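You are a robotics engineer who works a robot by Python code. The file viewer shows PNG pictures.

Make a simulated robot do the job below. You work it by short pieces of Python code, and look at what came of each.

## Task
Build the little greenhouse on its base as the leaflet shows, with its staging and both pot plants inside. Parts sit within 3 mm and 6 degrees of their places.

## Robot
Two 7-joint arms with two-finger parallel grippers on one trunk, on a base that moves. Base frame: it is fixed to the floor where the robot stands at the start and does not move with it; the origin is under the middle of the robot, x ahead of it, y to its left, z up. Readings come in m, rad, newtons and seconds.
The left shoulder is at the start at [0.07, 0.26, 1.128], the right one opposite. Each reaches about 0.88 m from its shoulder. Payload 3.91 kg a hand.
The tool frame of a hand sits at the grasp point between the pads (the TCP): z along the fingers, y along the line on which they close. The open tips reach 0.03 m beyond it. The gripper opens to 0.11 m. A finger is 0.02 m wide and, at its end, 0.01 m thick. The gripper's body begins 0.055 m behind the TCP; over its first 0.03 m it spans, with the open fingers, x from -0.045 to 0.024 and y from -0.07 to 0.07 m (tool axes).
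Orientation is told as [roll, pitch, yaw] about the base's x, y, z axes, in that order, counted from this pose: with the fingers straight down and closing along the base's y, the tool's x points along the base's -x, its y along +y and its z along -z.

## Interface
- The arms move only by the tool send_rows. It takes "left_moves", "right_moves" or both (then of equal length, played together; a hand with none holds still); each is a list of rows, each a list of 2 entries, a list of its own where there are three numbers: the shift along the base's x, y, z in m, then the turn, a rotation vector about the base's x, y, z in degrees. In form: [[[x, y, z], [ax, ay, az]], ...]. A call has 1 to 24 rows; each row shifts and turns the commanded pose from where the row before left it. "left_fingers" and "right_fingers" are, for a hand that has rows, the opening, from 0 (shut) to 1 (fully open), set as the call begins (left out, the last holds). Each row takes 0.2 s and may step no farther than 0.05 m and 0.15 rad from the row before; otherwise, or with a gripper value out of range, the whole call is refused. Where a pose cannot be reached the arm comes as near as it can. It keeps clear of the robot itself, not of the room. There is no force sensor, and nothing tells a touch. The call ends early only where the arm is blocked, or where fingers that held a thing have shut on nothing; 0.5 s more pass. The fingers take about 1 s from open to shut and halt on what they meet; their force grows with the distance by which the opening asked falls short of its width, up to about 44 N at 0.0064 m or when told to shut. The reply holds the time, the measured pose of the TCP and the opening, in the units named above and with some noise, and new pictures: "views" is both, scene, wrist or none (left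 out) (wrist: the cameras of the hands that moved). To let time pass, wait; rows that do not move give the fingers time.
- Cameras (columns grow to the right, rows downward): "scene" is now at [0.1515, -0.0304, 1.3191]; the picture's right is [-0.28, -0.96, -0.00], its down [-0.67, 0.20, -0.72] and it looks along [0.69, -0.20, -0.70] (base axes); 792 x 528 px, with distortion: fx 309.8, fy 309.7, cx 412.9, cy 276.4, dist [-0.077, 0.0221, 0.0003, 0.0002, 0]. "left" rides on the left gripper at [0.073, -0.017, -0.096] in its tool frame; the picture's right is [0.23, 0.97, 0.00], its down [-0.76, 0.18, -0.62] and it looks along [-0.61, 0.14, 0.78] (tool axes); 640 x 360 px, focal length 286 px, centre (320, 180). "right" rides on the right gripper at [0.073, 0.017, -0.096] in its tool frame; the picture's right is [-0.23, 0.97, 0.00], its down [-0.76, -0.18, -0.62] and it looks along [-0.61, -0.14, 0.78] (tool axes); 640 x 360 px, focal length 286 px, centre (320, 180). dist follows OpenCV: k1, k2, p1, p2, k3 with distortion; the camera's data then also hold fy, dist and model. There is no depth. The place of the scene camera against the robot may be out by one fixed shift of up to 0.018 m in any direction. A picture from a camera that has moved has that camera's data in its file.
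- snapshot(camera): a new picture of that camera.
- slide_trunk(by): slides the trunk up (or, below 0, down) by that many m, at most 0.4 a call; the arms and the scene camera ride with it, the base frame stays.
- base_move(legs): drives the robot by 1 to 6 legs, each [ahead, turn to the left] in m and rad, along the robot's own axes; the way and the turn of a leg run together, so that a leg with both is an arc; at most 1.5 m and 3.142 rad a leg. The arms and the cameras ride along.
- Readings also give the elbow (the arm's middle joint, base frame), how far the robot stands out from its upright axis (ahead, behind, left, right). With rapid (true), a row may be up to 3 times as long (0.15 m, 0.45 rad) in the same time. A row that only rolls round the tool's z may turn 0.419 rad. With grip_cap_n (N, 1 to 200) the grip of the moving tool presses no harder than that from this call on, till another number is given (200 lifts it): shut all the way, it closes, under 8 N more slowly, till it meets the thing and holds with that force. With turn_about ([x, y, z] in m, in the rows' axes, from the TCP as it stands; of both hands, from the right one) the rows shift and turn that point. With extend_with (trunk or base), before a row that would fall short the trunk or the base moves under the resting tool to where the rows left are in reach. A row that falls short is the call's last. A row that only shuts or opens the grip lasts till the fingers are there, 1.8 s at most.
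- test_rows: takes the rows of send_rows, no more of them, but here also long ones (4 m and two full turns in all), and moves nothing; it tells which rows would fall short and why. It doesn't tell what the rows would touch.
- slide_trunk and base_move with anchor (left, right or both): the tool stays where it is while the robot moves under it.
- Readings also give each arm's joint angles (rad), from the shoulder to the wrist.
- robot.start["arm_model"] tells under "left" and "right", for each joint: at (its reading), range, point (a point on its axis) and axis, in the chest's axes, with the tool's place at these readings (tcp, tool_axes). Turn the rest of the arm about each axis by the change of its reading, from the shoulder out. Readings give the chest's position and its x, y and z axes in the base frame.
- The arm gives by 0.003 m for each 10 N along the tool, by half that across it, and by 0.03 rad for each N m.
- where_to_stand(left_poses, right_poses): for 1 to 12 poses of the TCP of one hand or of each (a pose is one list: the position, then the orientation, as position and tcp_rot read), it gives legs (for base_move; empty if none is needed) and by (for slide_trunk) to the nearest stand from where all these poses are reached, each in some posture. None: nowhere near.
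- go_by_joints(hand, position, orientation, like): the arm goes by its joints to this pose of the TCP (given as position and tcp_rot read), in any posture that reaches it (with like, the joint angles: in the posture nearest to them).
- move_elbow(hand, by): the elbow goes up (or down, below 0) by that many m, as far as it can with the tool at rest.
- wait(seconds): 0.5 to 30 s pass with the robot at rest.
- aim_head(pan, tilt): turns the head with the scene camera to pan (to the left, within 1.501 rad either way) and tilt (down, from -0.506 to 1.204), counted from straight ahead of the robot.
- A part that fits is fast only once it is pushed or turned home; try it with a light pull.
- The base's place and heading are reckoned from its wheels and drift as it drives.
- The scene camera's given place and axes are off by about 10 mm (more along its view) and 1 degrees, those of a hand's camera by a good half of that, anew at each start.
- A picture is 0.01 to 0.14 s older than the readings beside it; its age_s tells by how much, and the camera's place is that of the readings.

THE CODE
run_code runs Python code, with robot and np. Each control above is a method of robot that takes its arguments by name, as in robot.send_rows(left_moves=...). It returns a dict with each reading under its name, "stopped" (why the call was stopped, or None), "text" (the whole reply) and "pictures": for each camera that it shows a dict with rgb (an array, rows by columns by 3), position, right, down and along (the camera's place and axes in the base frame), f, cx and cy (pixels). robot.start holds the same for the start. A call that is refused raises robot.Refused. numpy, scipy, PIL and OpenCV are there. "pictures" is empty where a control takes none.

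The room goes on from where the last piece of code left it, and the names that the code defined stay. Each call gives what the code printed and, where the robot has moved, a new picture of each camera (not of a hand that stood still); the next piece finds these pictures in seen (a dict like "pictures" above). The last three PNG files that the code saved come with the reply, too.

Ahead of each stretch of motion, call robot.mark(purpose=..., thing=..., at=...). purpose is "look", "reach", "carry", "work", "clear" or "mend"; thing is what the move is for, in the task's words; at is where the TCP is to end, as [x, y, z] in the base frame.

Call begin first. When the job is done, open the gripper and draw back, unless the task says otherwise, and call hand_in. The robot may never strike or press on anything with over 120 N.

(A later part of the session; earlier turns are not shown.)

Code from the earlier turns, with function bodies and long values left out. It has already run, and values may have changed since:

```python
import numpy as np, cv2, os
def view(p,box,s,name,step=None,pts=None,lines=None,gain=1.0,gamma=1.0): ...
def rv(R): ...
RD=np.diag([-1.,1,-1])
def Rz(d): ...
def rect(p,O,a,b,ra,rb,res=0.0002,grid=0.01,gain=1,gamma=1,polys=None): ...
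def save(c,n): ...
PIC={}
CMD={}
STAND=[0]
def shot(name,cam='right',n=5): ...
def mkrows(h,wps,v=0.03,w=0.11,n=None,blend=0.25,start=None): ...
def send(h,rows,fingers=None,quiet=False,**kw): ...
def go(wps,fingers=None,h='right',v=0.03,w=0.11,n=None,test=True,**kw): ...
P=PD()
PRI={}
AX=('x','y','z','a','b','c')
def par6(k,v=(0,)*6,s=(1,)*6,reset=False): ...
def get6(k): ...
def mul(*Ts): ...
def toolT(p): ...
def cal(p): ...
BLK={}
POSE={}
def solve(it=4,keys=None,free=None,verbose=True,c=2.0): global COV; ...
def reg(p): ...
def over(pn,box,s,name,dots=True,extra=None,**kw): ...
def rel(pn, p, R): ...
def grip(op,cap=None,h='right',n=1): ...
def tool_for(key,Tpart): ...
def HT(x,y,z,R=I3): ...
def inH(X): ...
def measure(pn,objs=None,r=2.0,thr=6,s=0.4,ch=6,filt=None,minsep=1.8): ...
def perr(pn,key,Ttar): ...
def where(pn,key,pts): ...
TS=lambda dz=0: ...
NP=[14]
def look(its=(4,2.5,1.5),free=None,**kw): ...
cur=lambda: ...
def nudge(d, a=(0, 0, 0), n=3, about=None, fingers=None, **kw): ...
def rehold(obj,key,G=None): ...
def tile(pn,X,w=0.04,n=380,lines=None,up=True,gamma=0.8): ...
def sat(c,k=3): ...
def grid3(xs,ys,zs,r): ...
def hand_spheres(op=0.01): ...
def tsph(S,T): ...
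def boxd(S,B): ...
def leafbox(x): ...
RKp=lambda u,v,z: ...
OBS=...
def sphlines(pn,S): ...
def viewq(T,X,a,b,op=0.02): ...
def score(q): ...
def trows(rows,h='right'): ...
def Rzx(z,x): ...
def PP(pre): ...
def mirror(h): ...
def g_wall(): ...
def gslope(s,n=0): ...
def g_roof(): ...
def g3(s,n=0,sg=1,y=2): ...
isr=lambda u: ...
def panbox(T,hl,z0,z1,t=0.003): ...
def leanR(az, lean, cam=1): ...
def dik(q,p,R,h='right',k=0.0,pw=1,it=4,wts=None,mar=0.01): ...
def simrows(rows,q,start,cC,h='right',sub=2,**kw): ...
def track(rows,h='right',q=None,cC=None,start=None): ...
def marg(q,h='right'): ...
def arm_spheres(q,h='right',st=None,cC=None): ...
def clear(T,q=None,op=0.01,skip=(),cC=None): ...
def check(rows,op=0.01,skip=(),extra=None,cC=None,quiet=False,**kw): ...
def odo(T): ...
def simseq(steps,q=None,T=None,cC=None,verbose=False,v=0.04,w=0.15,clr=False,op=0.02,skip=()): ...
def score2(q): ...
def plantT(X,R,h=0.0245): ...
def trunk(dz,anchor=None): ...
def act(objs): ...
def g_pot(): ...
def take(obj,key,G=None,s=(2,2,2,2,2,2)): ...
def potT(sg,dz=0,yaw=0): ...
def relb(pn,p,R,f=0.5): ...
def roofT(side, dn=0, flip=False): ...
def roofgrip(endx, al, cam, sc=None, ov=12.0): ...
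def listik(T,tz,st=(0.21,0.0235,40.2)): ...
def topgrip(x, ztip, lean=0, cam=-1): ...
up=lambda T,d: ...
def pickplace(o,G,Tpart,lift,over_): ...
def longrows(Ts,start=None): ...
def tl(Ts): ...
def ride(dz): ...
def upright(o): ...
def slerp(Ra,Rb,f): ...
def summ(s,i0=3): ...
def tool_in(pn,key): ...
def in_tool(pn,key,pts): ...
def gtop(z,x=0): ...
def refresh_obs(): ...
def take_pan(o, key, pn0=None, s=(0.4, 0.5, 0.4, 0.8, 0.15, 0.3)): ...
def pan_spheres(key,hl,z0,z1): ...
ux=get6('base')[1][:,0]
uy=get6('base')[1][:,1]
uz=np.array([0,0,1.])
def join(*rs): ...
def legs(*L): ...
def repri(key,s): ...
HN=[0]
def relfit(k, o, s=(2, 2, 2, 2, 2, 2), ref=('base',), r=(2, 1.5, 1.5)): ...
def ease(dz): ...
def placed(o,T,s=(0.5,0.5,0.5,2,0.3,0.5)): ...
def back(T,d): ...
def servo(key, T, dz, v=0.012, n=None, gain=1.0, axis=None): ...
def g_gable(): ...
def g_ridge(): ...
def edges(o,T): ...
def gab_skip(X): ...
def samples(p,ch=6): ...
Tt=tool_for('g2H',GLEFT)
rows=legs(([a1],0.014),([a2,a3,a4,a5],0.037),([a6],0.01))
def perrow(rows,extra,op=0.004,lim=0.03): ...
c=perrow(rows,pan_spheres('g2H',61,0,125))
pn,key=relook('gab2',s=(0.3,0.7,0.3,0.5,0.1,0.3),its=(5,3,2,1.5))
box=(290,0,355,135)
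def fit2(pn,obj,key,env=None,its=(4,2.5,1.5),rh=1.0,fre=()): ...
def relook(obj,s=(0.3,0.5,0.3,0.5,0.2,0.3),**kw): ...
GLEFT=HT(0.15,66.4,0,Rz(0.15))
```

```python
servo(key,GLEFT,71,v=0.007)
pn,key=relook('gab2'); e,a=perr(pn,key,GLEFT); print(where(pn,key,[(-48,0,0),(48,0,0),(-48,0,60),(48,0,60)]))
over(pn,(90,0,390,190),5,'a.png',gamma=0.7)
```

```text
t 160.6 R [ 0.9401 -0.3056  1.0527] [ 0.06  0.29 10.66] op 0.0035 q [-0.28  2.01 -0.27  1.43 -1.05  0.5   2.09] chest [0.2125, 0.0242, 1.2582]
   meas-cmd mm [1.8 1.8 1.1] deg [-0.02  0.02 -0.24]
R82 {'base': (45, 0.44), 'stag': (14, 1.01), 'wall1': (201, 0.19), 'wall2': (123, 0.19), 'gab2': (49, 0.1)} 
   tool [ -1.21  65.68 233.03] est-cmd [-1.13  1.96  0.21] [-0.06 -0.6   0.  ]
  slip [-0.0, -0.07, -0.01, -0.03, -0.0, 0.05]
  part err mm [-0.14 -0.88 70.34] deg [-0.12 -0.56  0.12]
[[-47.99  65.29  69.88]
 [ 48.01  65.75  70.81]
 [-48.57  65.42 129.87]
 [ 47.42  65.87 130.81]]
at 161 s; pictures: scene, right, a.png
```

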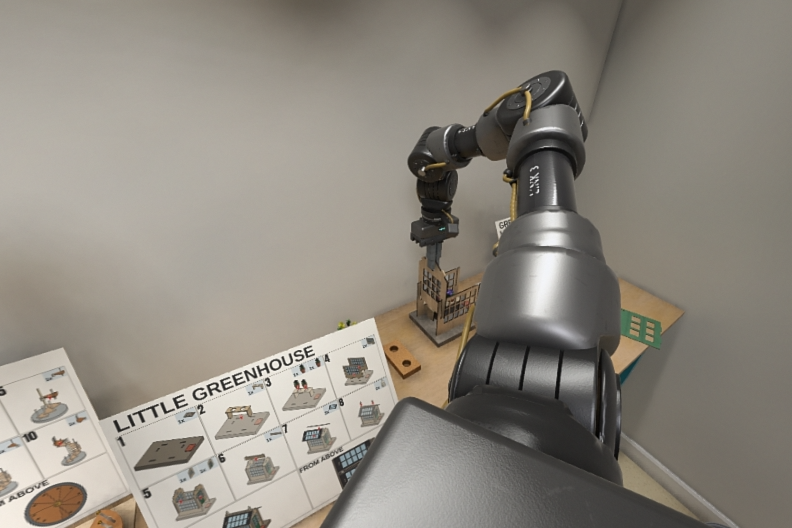

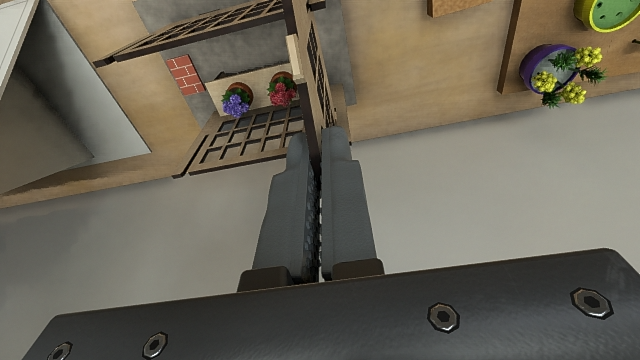

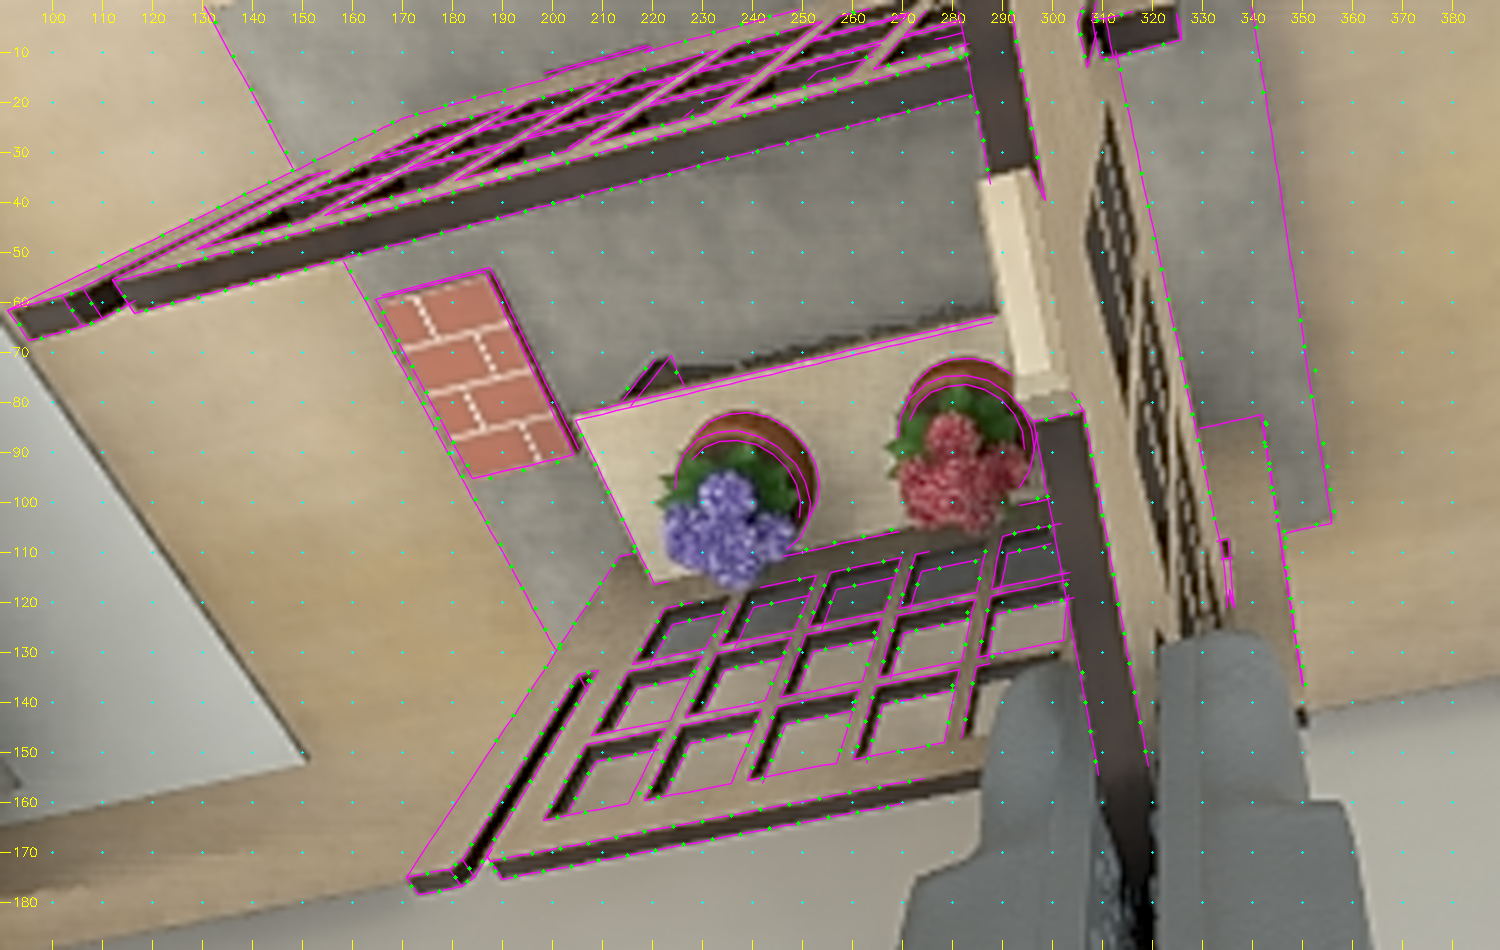

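```python
LS={'wal':(0.4,0.4,0.15,1.0,0.1,0.3),'gab':(0.4,0.4,0.15,0.4,0.1,0.3),'rid':(0.4,0.4,0.2,1,0.1,0.3),'roo':(0.5,0.5,0.5,0.5,0.3,0.3)}
def loosen(pn,objs):
    ks=[]
    for o in objs:
        k='%sL%s'%(o,pn); T=POSE[o+'P'](None); par6(k,s=LS[o[:3]],reset=True); POSE[k]=lambda p,T=T,k=k:mul(T,get6(k)); PIC[pn]['state'][o]=k; ks.append(k+'.')
    return ks
def showloose(ks):
    for k in ks: print('  ',k,[round(float(P[k+a]),2) for a in AX])
def relook(obj,s=(0.3,0.5,0.3,0.5,0.2,0.3),loose=(),**kw):
    key=None
    if obj: HN[0]+=1; key='%sH%d'%(obj,HN[0]+10); rehold(obj,key); repri(key,s)
    NP[0]+=1; pn='R%d'%NP[0]; reg(shot(pn)); ks=loosen(pn,loose); fit2(pn,obj,key,fre=ks+list(kw.pop('fre',())),**kw)
    if obj: print('  slip',[round(float(P[key+'.'+a]-PRI[key+'.'+a][0]),2) for a in AX])
    showloose(ks); return pn,key
lk=loosen(pn,['wall1','wall2']); fit2(pn,'gab2',key,fre=lk,its=(2,2,1.5,1.5)); showloose(lk); e,a=perr(pn,key,GLEFT); print(where(pn,key,[(-48,0,0),(48,0,0),(-48,0,60),(48,0,60)]))
```

```text
R82 {'base': (47, 0.42), 'stag': (13, 0.71), 'wall1': (203, 0.12), 'wall2': (126, 0.07), 'gab2': (50, 0.11)} 
   tool [  1.69  65.2  233.13] est-cmd [1.8  2.03 0.31] [-0.1  -0.   -0.29]
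   wall1LR82. [-0.28, 0.08, 0.01, 0.58, -0.06, -0.29]
   wall2LR82. [-0.05, -0.07, 0.06, 0.69, -0.01, -0.3]
  part err mm [ 1.07 -1.14 70.44] deg [-0.04  0.04 -0.17]
[[-46.78  65.28  70.47]
 [ 49.22  65.24  70.41]
 [-46.74  65.32 130.47]
 [ 49.26  65.28 130.41]]
at 161 s; pictures: none, as the robot has not moved
```

```python
GLEFT=HT(0.1,66.2,0,Rz(0.1))
def servo2(key,T,dzs,vs,gain=1.0,axis=None):
    pn=cur(); ax=get6('base')[1][:,2] if axis is None else axis; t,R=POSE[key](PIC[pn]); e=t-T[0]; e=e-ax*(e@ax)
    W_=[rel(pn,*tool_for(key,(T[0]+ax*dz*1e-3+(1-gain)*e,slerp(R,T[1],gain)))) for dz in dzs]
    e_=CMD['right']; rows=[]
    for w,v in zip(W_,vs): r,e_=mkrows('right',[w],v=v,start=e_); rows+=r
    return send('right',rows)
servo2(key,GLEFT,[67,40],[0.002,0.006],gain=0.9)
pn,key=relook('gab2',loose=['wall1','wall2']); e,a=perr(pn,key,GLEFT)
over(pn,(60,0,400,240),4,'a.png',gamma=0.7)
```

```text
t 163.0 R [ 0.9388 -0.3068  1.0217] [-0.06  0.   10.71] op 0.0035 q [-0.32  1.96 -0.26  1.45 -1.02  0.44  2.1 ] chest [0.2126, 0.0242, 1.2582]
   meas-cmd mm [1.1 0.8 0.6] deg [-0.09 -0.2  -0.35]
R83 {'base': (50, 0.37), 'stag': (12, 0.95), 'wall1': (239, 0.14), 'wall2': (156, 0.06), 'gab2': (55, 0.1)} 
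   tool [ -0.69  65.9  202.11] est-cmd [ 0.57  1.75 -0.27] [-0.14 -0.21 -0.48]
  slip [-0.0, 0.06, -0.01, 0.02, -0.0, -0.01]
   wall1LR83. [-0.35, 0.35, -0.0, -0.15, -0.08, -0.13]
   wall2LR83. [-0.04, 0.06, -0.01, 0.0, -0.02, -0.09]
  part err mm [-0.6  -0.33 39.41] deg [-0.07 -0.19 -0.21]
at 163 s; pictures: scene, right, a.png
```

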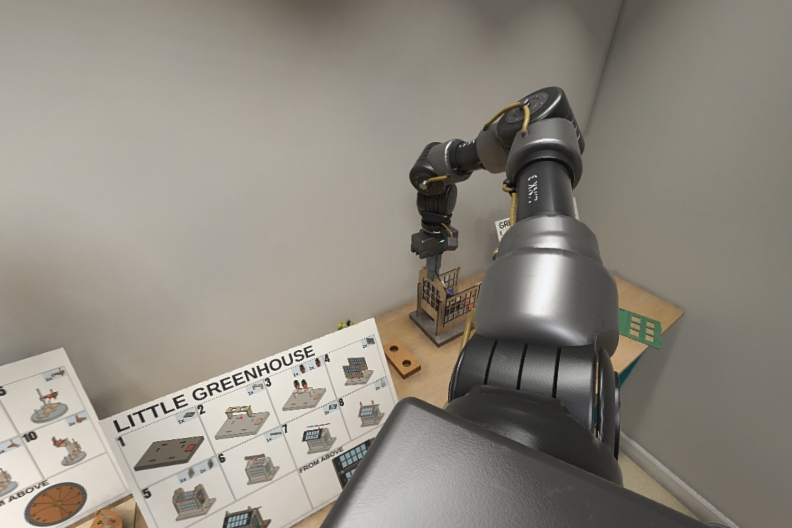

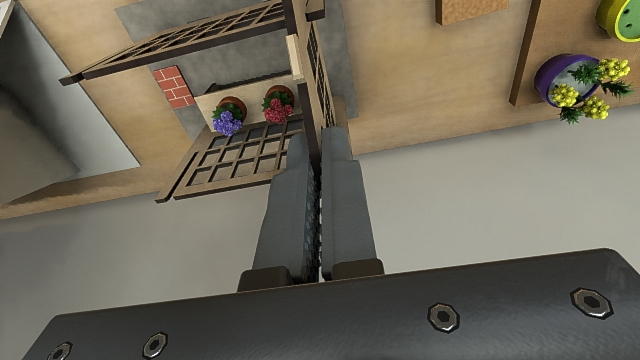

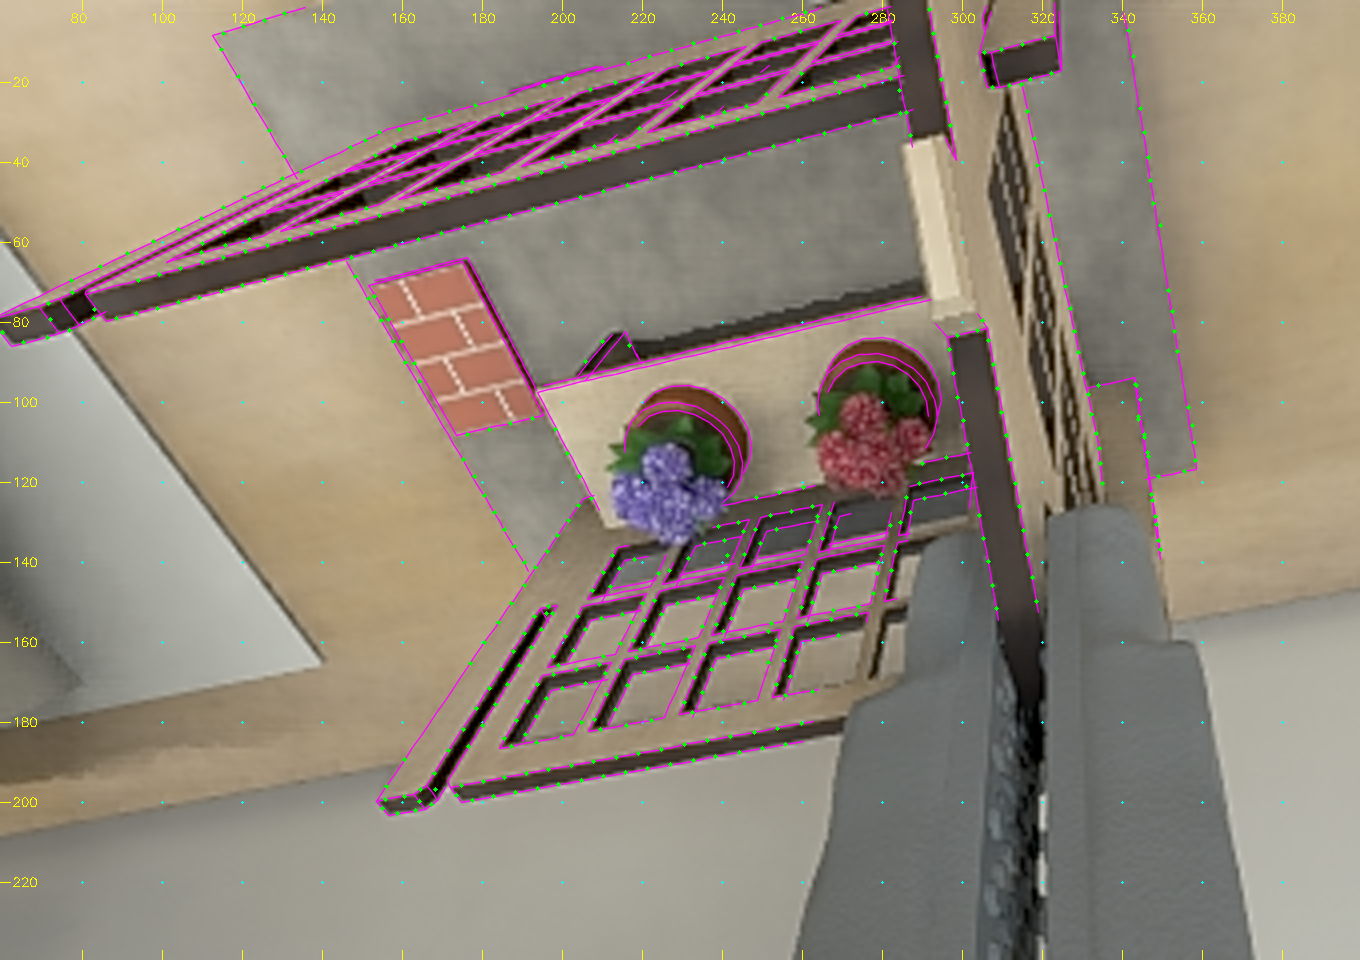

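```python
servo2(key,GLEFT,[2.5],[0.007],gain=0.5)
pn,key=relook('gab2',loose=['wall1','wall2']); e,a=perr(pn,key,GLEFT)
if e[2]<4:
    robot.mark(purpose='work',thing='plain gable',at=(CMD['right'][0]-[0,0,e[2]*1e-3]).tolist())
    nudge((0,0,-e[2]-6),n=4)
    pn,key=relook('gab2',loose=['wall1','wall2']); e,a=perr(pn,key,GLEFT)
```

```text
t 164.9 R [ 0.9373 -0.3066  0.9859] [ 0.23  0.17 10.71] op 0.0035 q [-0.42  1.91 -0.2   1.42 -0.97  0.4   2.1 ] chest [0.2125, 0.0244, 1.2582]
   meas-cmd mm [0.3 0.6 1.3] deg [ 0.2  -0.11 -0.46]
R84 {'base': (86, 0.37), 'stag': (13, 1.86), 'wall1': (222, 0.85), 'wall2': (223, 0.11), 'gab2': (57, 0.1)} 
   tool [ -0.77  64.81 165.61] est-cmd [0.14 0.49 0.14] [ 0.35  0.01 -0.38]
  slip [0.01, 0.0, -0.03, 0.0, 0.01, -0.01]
   wall1LR84. [0.9, 0.22, 0.23, -0.44, 0.44, -1.15]
   wall2LR84. [-0.66, 0.3, -0.13, -0.16, -0.14, 0.12]
  part err mm [-1.29  0.17  2.89] deg [ 0.49  0.03 -0.02]
t 165.8 R [ 0.9396 -0.3053  0.9834] [ 0.06  0.4  10.6 ] op 0.0035 q [-0.46  1.91 -0.18  1.42 -0.96  0.4   2.11] chest [0.21, 0.0254, 1.2595]
   meas-cmd mm [1.  2.2 8.8] deg [-0.08  0.03 -0.45]
R85 {'base': (81, 0.43), 'stag': (13, 1.21), 'wall1': (271, 0.11), 'wall2': (226, 0.12), 'gab2': (57, 0.08)} 
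   tool [ -0.15  66.84 163.64] est-cmd [0.37 2.6  7.06] [-0.22  0.03 -0.47]
  slip [0.0, -0.27, 0.0, -0.1, -0.0, 0.02]
   wall1LR85. [-0.04, 0.33, 0.04, -0.58, -0.06, 0.01]
   wall2LR85. [0.15, 0.17, -0.02, -0.43, -0.03, 0.03]
  part err mm [-1.04  0.36  0.91] deg [-0.15  0.16 -0.09]
at 166 s; pictures: scene, right
```

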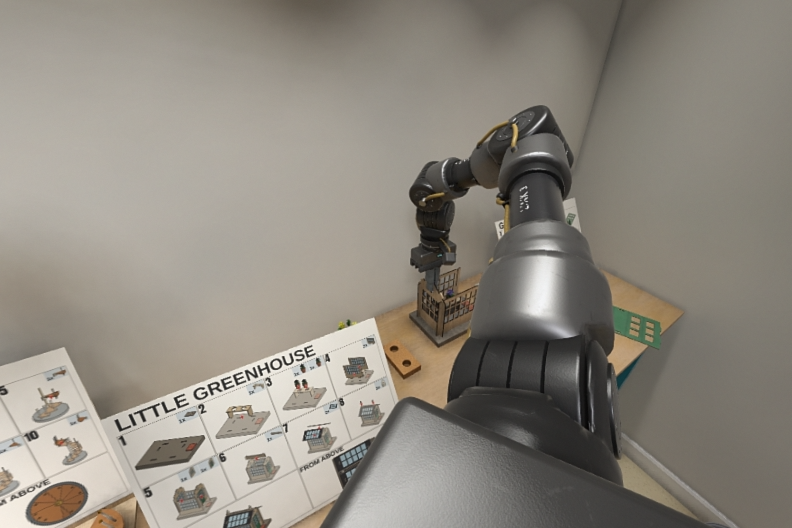

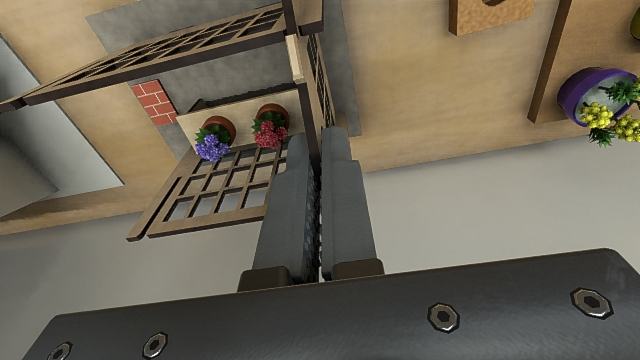

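```python
def ease(dz,dx=0,dy=0):
    f=np.array([0.3,0.3,0.2,0.12,0.08]); d=get6('st%d'%STAND[0])[1].T@get6('base')[1]@np.array([dx,dy,dz])*1e-3; return send('right',[[(d*x).tolist(),[0,0,0]] for x in f])
ease(8.6,0.6)
pn,key=relook('gab2',loose=['wall1','wall2']); e,a=perr(pn,key,GLEFT)
```

```text
t 167.1 R [ 0.9395 -0.3051  0.9843] [ 0.34  0.4  10.77] op 0.0035 q [-0.44  1.91 -0.18  1.42 -0.97  0.4   2.1 ] chest [0.2123, 0.0241, 1.2584]
   meas-cmd mm [0.7 1.4 0.2] deg [ 0.17  0.16 -0.4 ]
R86 {'base': (81, 0.47), 'stag': (13, 1.34), 'wall1': (271, 0.11), 'wall2': (118, 0.88), 'gab2': (56, 0.09)} 
   tool [ -0.17  66.1  164.11] est-cmd [-0.1   1.75 -1.06] [ 0.1   0.14 -0.43]
  slip [-0.0, -0.08, -0.01, -0.04, 0.0, 0.02]
   wall1LR86. [0.03, 0.37, 0.07, -0.61, -0.08, 0.07]
   wall2LR86. [-0.13, 0.52, -0.06, 0.36, 0.02, 0.11]
  part err mm [-1.2   0.47  1.38] deg [ 0.14  0.21 -0.03]
at 167 s; pictures: scene
```

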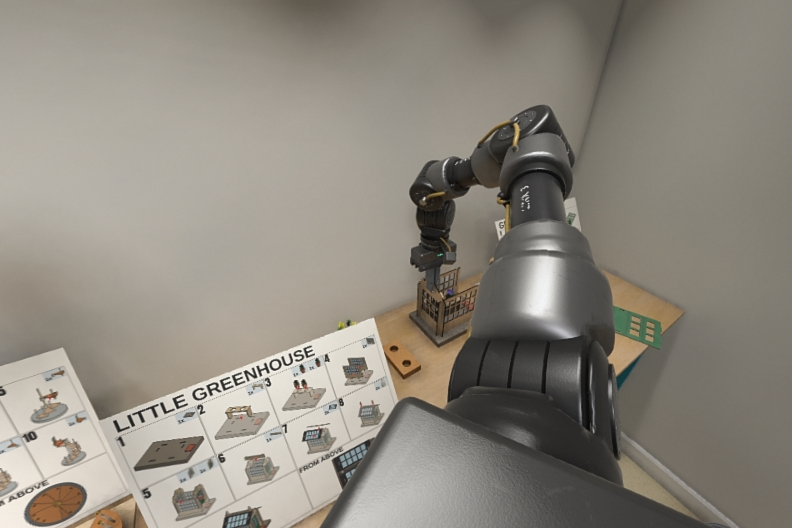

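```python
LOOSE={}
def loosen(pn,objs):
    ks=[]
    for o in objs:
        k='%sL%s'%(o,pn); T=POSE[o+'P'](None); par6(k,s=LS[o[:3]],reset=True); POSE[k]=lambda p,T=T,k=k:mul(T,get6(k)); PIC[pn]['state'][o]=k; ks.append(k+'.')
        if o in LOOSE and LOOSE[o]!=k:
            for a in AX: P[k+'.'+a]=P[LOOSE[o]+'.'+a]
        LOOSE[o]=k
    return ks
LOOSE.update(wall1='wall1LR85',wall2='wall2LR85')
nudge((0,0,-2.5),n=2)
robot.mark(purpose='clear',thing='plain gable',at=(CMD['right'][0]+[0,0,0.045]).tolist())
grip(0.024)
placed('gab2',HT(0,66,0),s=(1,0.5,0.5,0.5,0.2,0.5)); P['gab2P.x']=-0.7; P['gab2P.y']=0.4; P['gab2P.z']=0.6
pn,_=relook(None,loose=['wall1','wall2'],fre=['gab2P.'],its=(3,2,1.5,1.0)); perr(pn,'gab2P',HT(0,66,0)); over(pn,(0,0,420,280),3.5,'a.png',gamma=0.7)
```

```text
t 167.7 R [ 0.9397 -0.3051  0.984 ] [ 0.34  0.4  10.77] op 0.0035 q [-0.45  1.91 -0.18  1.41 -0.97  0.41  2.1 ] chest [0.2119, 0.0243, 1.2585]
   meas-cmd mm [1.  1.7 2.7] deg [ 0.17  0.17 -0.38]
t 168.5 R [ 0.9382 -0.3051  0.9812] [ 0.34  0.4  10.77] op 0.0234 q [-0.45  1.91 -0.18  1.41 -0.97  0.4   2.1 ] chest [0.2121, 0.0243, 1.2584]
   meas-cmd mm [0.2 1.4 0.5] deg [ 0.12  0.17 -0.39]
R87 {'base': (66, 0.37), 'stag': (15, 1.33), 'wall1': (247, 0.11), 'wall2': (112, 0.54), 'gab2': (92, 0.13)} 
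   tool [  0.58  65.87 162.29] est-cmd [ 0.68  1.67 -0.39] [ 0.06  0.15 -0.53]
   wall1LR87. [-0.15, 0.15, -0.0, -0.08, -0.07, -0.06]
   wall2LR87. [0.45, -0.29, 0.01, -0.71, 0.04, 0.01]
  part err mm [-0.23  0.39  0.24] deg [-0.1   0.06 -0.  ]
at 169 s; pictures: scene, right, a.png
```

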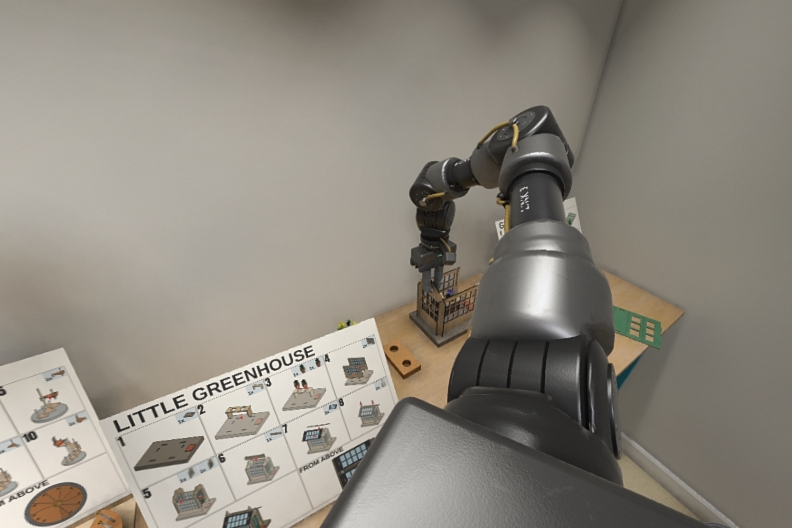

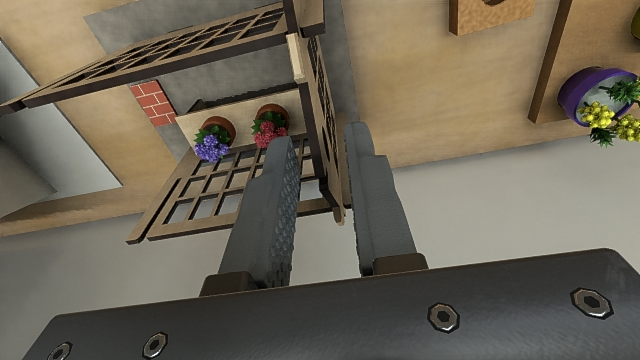

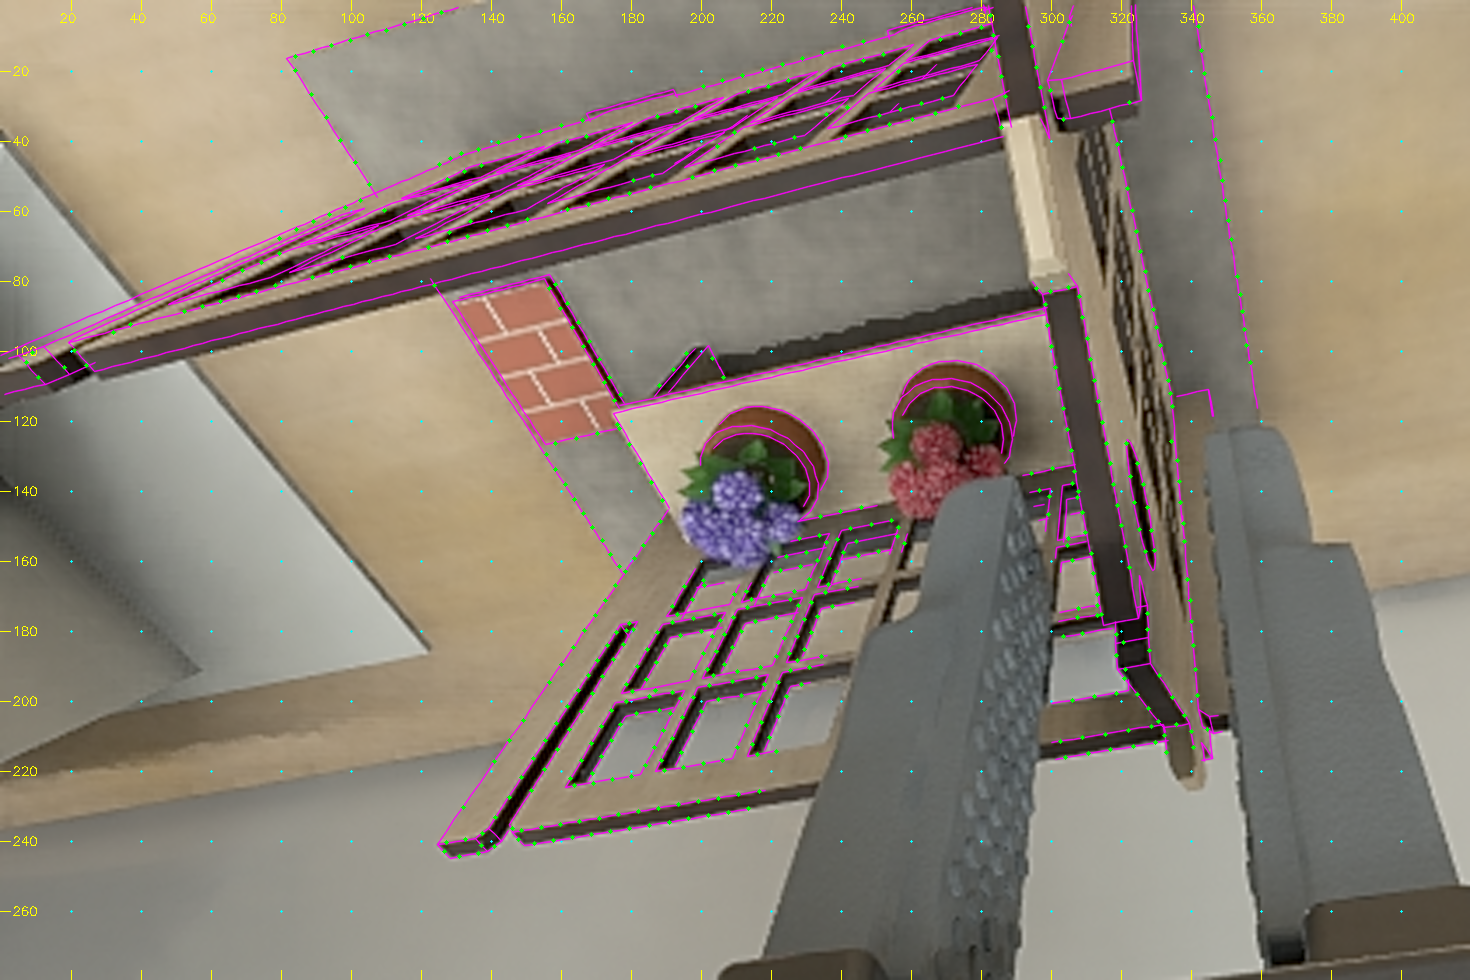

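```python
for a in AX: P['wall2LR87.'+a]=0.0
fit2(pn,None,None,fre=['wall1LR87.','wall2LR87.','gab2P.'],its=(2,1.5,1)); showloose(['wall1LR87.','wall2LR87.','gab2P.'])
refresh_obs(); pn=cur(); t0,R0_=toolT(PIC[pn])
TG1=mul(get6('gab1R'),(np.array([0,0,163.])*1e-3,RD))
w1=rel(pn,t0+[0,0,0.045],R0_); w2=rel(pn,t0+[-0.03,-0.04,0.055],TG1[1]); w3=rel(pn,TG1[0]+[0.015,0.02,0.062],TG1[1]); w4=rel(pn,*back(TG1,0.054)); w5=rel(pn,*back(TG1,0.038))
rows=legs(([w1],0.013),([w2,w3,w4],0.037),([w5],0.01)); check(rows,0.024); assert trows(rows)
go([w1],v=0.013)
robot.mark(purpose='reach',thing='door gable',at=rel(pn,*TG1)[0].tolist())
send('right',legs(([w2,w3,w4],0.037),([w5],0.01)))
RK=['ridge','roof1','roof2','gab1']
pn,_=relook(None,env=RK); tool_in(pn,'gab1R'); over(pn,(260,0,620,280),4,'a.png',gamma=0.6)
```

```text
R87 {'base': (73, 0.36), 'stag': (16, 1.37), 'wall1': (241, 0.1), 'wall2': (227, 0.12), 'gab2': (92, 0.12)} 
   tool [  0.33  65.98 162.51] est-cmd [ 0.42  1.73 -0.17] [ 0.06  0.15 -0.45]
   wall1LR87. [-0.13, 0.22, 0.0, -0.04, -0.08, 0.0]
   wall2LR87. [-0.09, 0.1, -0.04, 0.05, 0.01, 0.02]
   gab2P. [-0.35, 0.5, 0.31, -0.09, 0.02, 0.07]
rows 18 {'gab1': (13, 17), 'wall1': (38, 0), 'wall2': (36, 0), 'gab2': (3, 0)} ok True marg 0.33 end q [ 0.71  2.2  -1.85  1.43 -0.58  0.58  1.55]
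t 169.9 R [ 0.9384 -0.3064  1.0282] [ 0.29  0.52 10.94] op 0.0234 q [-0.32  1.98 -0.26  1.44 -1.02  0.47  2.1 ] chest [0.2121, 0.0243, 1.2583]
   meas-cmd mm [0.  0.4 1.8] deg [ 0.15  0.21 -0.26]
t 173.1 R [ 0.6963 -0.6118  1.0027] [ 0.    0.06 10.66] op 0.0234 q [ 0.7   2.2  -1.84  1.44 -0.58  0.58  1.57] chest [0.2115, 0.0222, 1.2574]
   meas-cmd mm [ 0.7  0.2 -1.2] deg [-0.03  0.19 -0.47]
R88 {'ridge': (5, 0.23), 'roof1': (173, 0.09), 'roof2': (149, 0.15), 'gab1': (61, 0.11)} 
   tool [-295.97 -190.86  183.35] est-cmd [ 1.52 -0.16 -2.12] [ 0.04  0.16 -0.34]
  tool in gab1R [  0.73  -2.06 199.05] [-0.02  0.01  0.11]
at 173 s; pictures: scene, right, a.png
```

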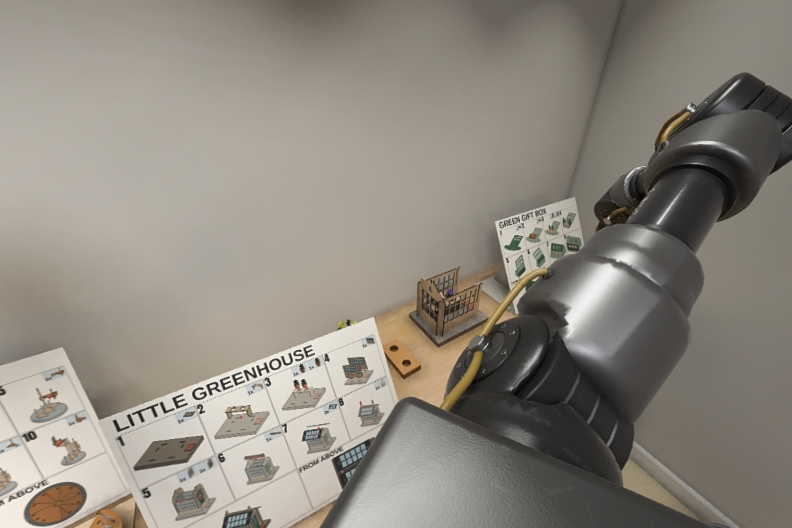

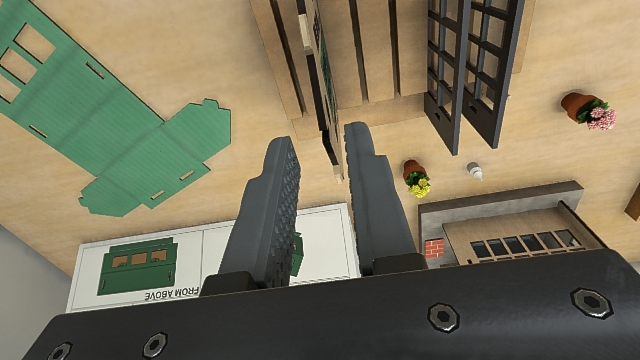

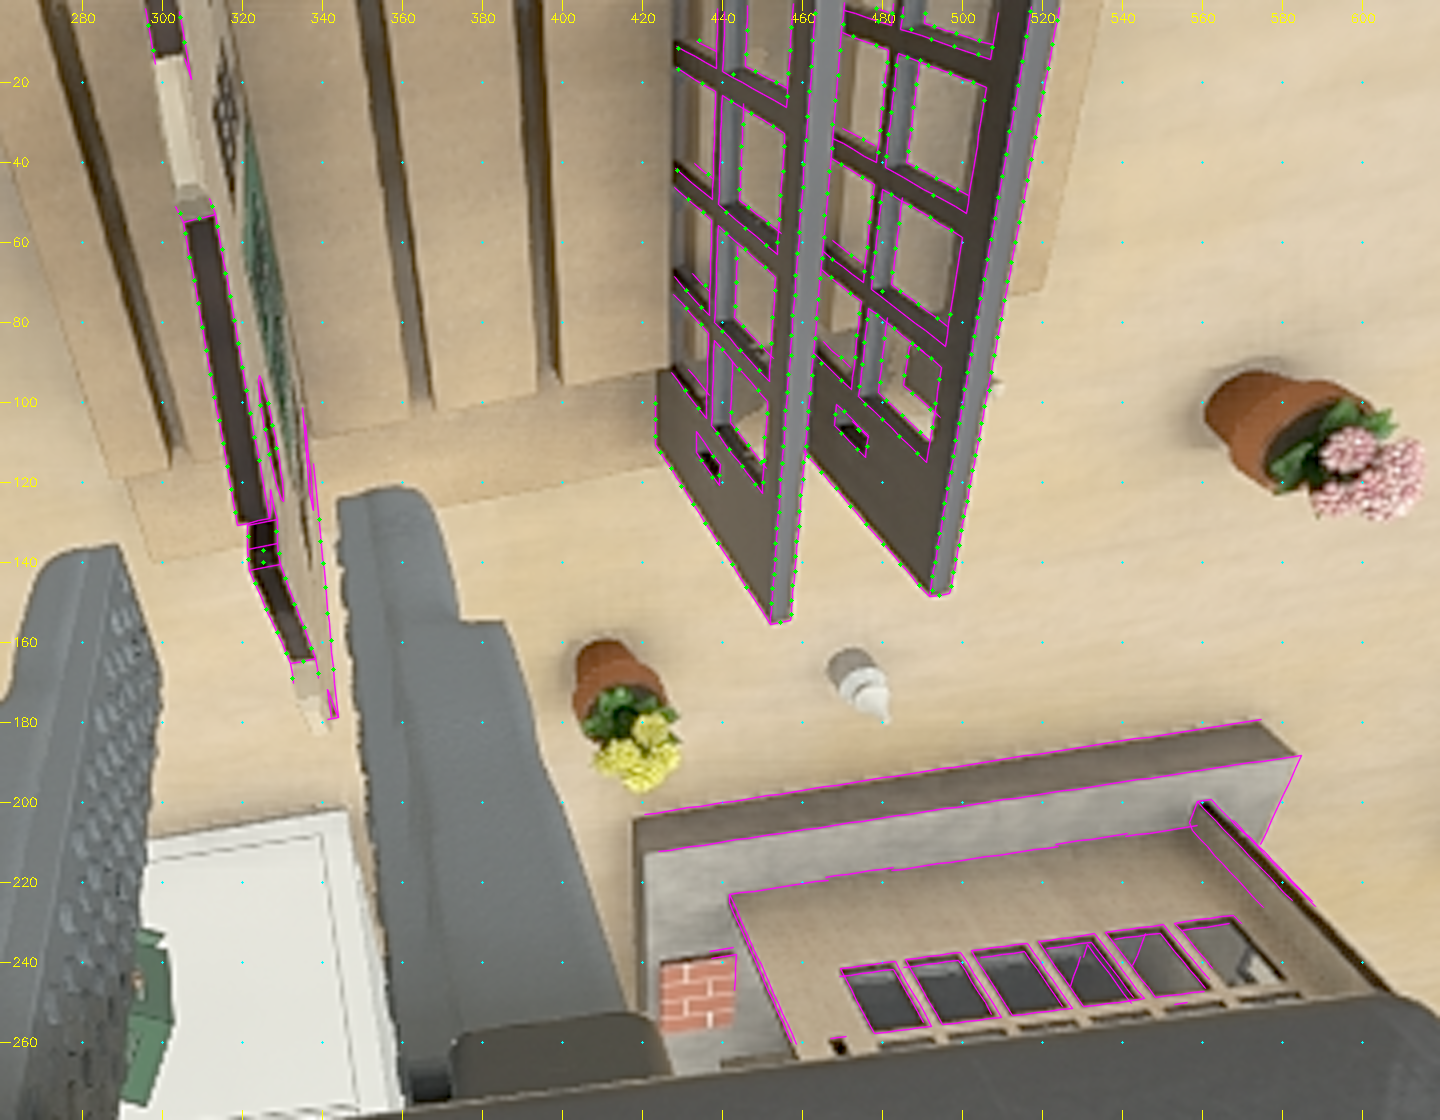

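```python
ims=[]
for k,sg in [('R88',1),('R69',1),('R67',1),('R80',-1),('R79',-1),('R78',-1)]:
    t,R=get6('gab1R')
    ims.append(rect(cal(k),t+R[:,1]*0.002*sg,R[:,0],R[:,2],(-0.045,0.045),(0.0,0.12),res=0.0003,grid=0.02,gamma=0.5))
save(np.hstack(ims),'a.png')
print([k for k in PIC if k[0]=='R' and k[1:].isdigit() and 24<int(k[1:])<30])
save(np.hstack([view(PIC['R27'],(0,150,200,340),4,None),view(PIC['R25'],(150,0,350,190),4,None)]),'b.png')
```

```text
['R25', 'R26', 'R27', 'R28', 'R29']
at 173 s; pictures: a.png, b.png
```

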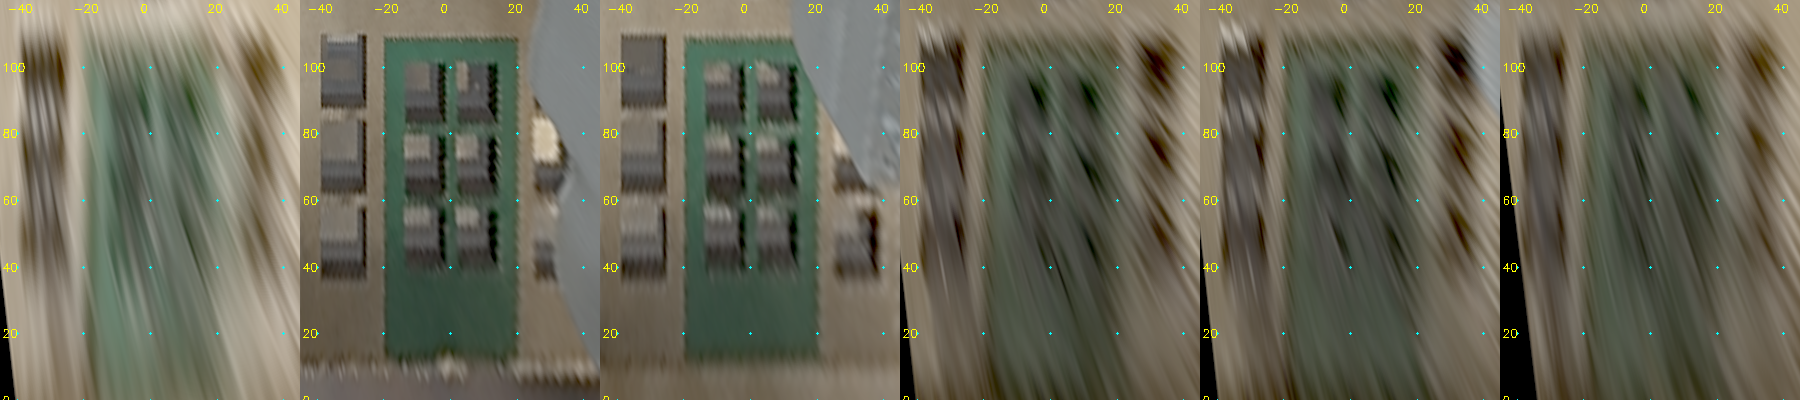

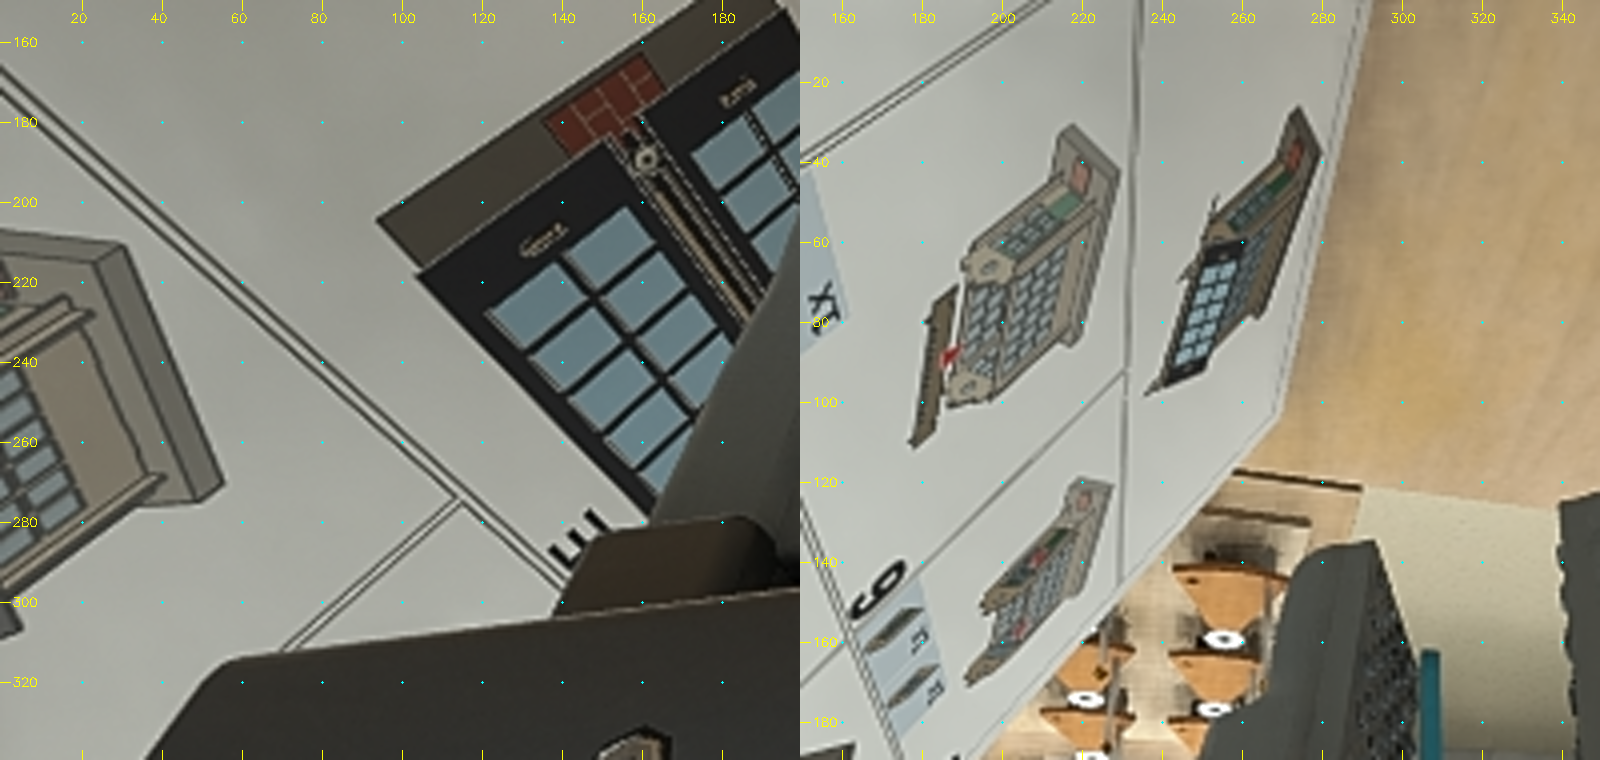

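```python
go([rel(pn,*TG1)],v=0.01,test=False)
pn0,_=relook(None,env=RK); t,R=tool_in(pn0,'gab1R')
assert abs(t[1])<0.002
grip(0.0)
take_pan('gab1','g1H',pn0)
pn,key=relook('gab1',s=(0.4,0.7,0.4,0.5,0.15,0.3),env=['roof1','roof2']); print(in_tool(pn,key,[(0,0,160),(-48,0,0),(48,0,0)]))
GRIGHT=HT(0,-65.7,0,Rz(0.15))
for w in('wall2LR87','wall1LR87'): print(where(pn,w,[(-66,0,125),(-66,0,60)]))
t0,R0_=toolT(PIC[pn]); Tt=tool_for(key,GRIGHT)
a1=rel(pn,t0+uz*0.035,R0_); a2=rel(pn,t0+uz*0.115+ux*0.025,R0_); a3=rel(pn,t0+uz*0.175+ux*0.11+uy*0.05,Tt[1]); a4=rel(pn,Tt[0]+uz*0.16-ux*0.02-uy*0.01,Tt[1]); a5=rel(pn,Tt[0]+uz*0.15,Tt[1]); a6=rel(pn,Tt[0]+uz*0.133,Tt[1])
rows=legs(([a1],0.014),([a2,a3,a4,a5],0.037),([a6],0.01)); check(rows,0.004,extra=pan_spheres(key,61,0,125)); assert trows(rows)
c=perrow(rows,pan_spheres(key,61,0,125)); assert c[2:-2].min()>0.012
robot.mark(purpose='carry',thing='door gable',at=rel(pn,*Tt)[0].tolist())
send('right',rows)
pn,key=relook('gab1',s=(0.3,0.7,0.3,0.5,0.1,0.3),its=(5,3,2,1.5),rh=1.3); e,a=perr(pn,key,GRIGHT); print(where(pn,key,[(-48,0,0),(48,0,0),(-48,0,60),(48,0,60)]))
over(pn,(250,0,500,160),6,'a.png',gamma=0.7)
```

```text
t 174.4 R [ 0.6947 -0.6106  0.967 ] [ 0.    0.06 10.66] op 0.0234 q [ 0.78  2.15 -1.92  1.42 -0.55  0.53  1.58] chest [0.2118, 0.0222, 1.2574]
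   meas-cmd mm [ 1.5 -0.2 -0.5] deg [-0.02  0.15 -0.34]
R89 {'ridge': (33, 0.29), 'roof1': (204, 0.09), 'roof2': (214, 0.13), 'gab1': (88, 0.14)} 
   tool [-295.77 -189.49  148.36] est-cmd [ 2.62 -0.71 -1.07] [ 0.    0.17 -0.22]
  tool in gab1R [  0.98  -0.74 164.06] [-0.04  0.01  0.12]
t 175.2 R [ 0.6944 -0.6104  0.9671] [ 0.    0.06 10.66] op 0.0036 q [ 0.78  2.15 -1.92  1.42 -0.55  0.53  1.57] chest [0.2118, 0.0222, 1.2574]
   meas-cmd mm [ 1.2 -0.3 -0.3] deg [-0.04  0.14 -0.31]
R90 {'roof1': (208, 0.09), 'roof2': (218, 0.13), 'gab1': (49, 0.11)} 
   tool [-296.08 -189.32  148.33] est-cmd [ 2.28 -0.59 -1.1 ] [ 0.05  0.12 -0.22]
  slip [-0.05, 0.16, 0.1, 0.07, -0.02, -0.04]
[[  1.09  -0.04   3.95]
 [ 48.99   0.19 163.98]
 [-47.01   0.12 163.92]]
[[-47.62 -65.67 125.57]
 [-47.66 -65.84  60.57]]
[[ 48.32 -65.59 125.35]
 [ 48.19 -65.64  60.35]]
rows 18 {'table': (8, 0), 'wall1': (8, 17), 'wall2': (8, 17)} ok True marg 0.26 end q [-0.36  2.14 -0.67  1.06 -0.75  0.95  1.9 ]
  0 part table 7 hand roof2 95;  1 part table 20 hand roof2 103;  15 part wall2 21 hand wall 85;  16 part wall2 11 hand wall 85;  17 part wall2 7 hand wall 85;
t 179.3 R [ 0.9626 -0.4317  1.1153] [ 0.    0.06 10.66] op 0.0036 q [-0.37  2.14 -0.68  1.05 -0.75  0.96  1.92] chest [0.2119, 0.0227, 1.2576]
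   meas-cmd mm [ 0.1  1.4 -0.3] deg [ 0.15  0.19 -0.54]
R91 {'base': (5, 0.31), 'stag': (27, 0.19), 'wall1': (153, 0.19), 'gab2': (62, 0.27), 'gab1': (49, 0.08)} 
   tool [ -0.87 -62.53 297.4 ] est-cmd [-0.19  2.08 -0.65] [ 0.16  0.08 -0.48]
  slip [-0.03, 0.14, 0.03, 0.04, -0.0, 0.21]
  part err mm [ -1.81   3.52 133.48] deg [ 0.13 -0.07 -0.06]
[[-49.81 -62.25 133.42]
 [ 46.19 -62.1  133.53]
 [-49.88 -62.39 193.42]
 [ 46.12 -62.24 193.53]]
at 179 s; pictures: scene, right, a.png
```

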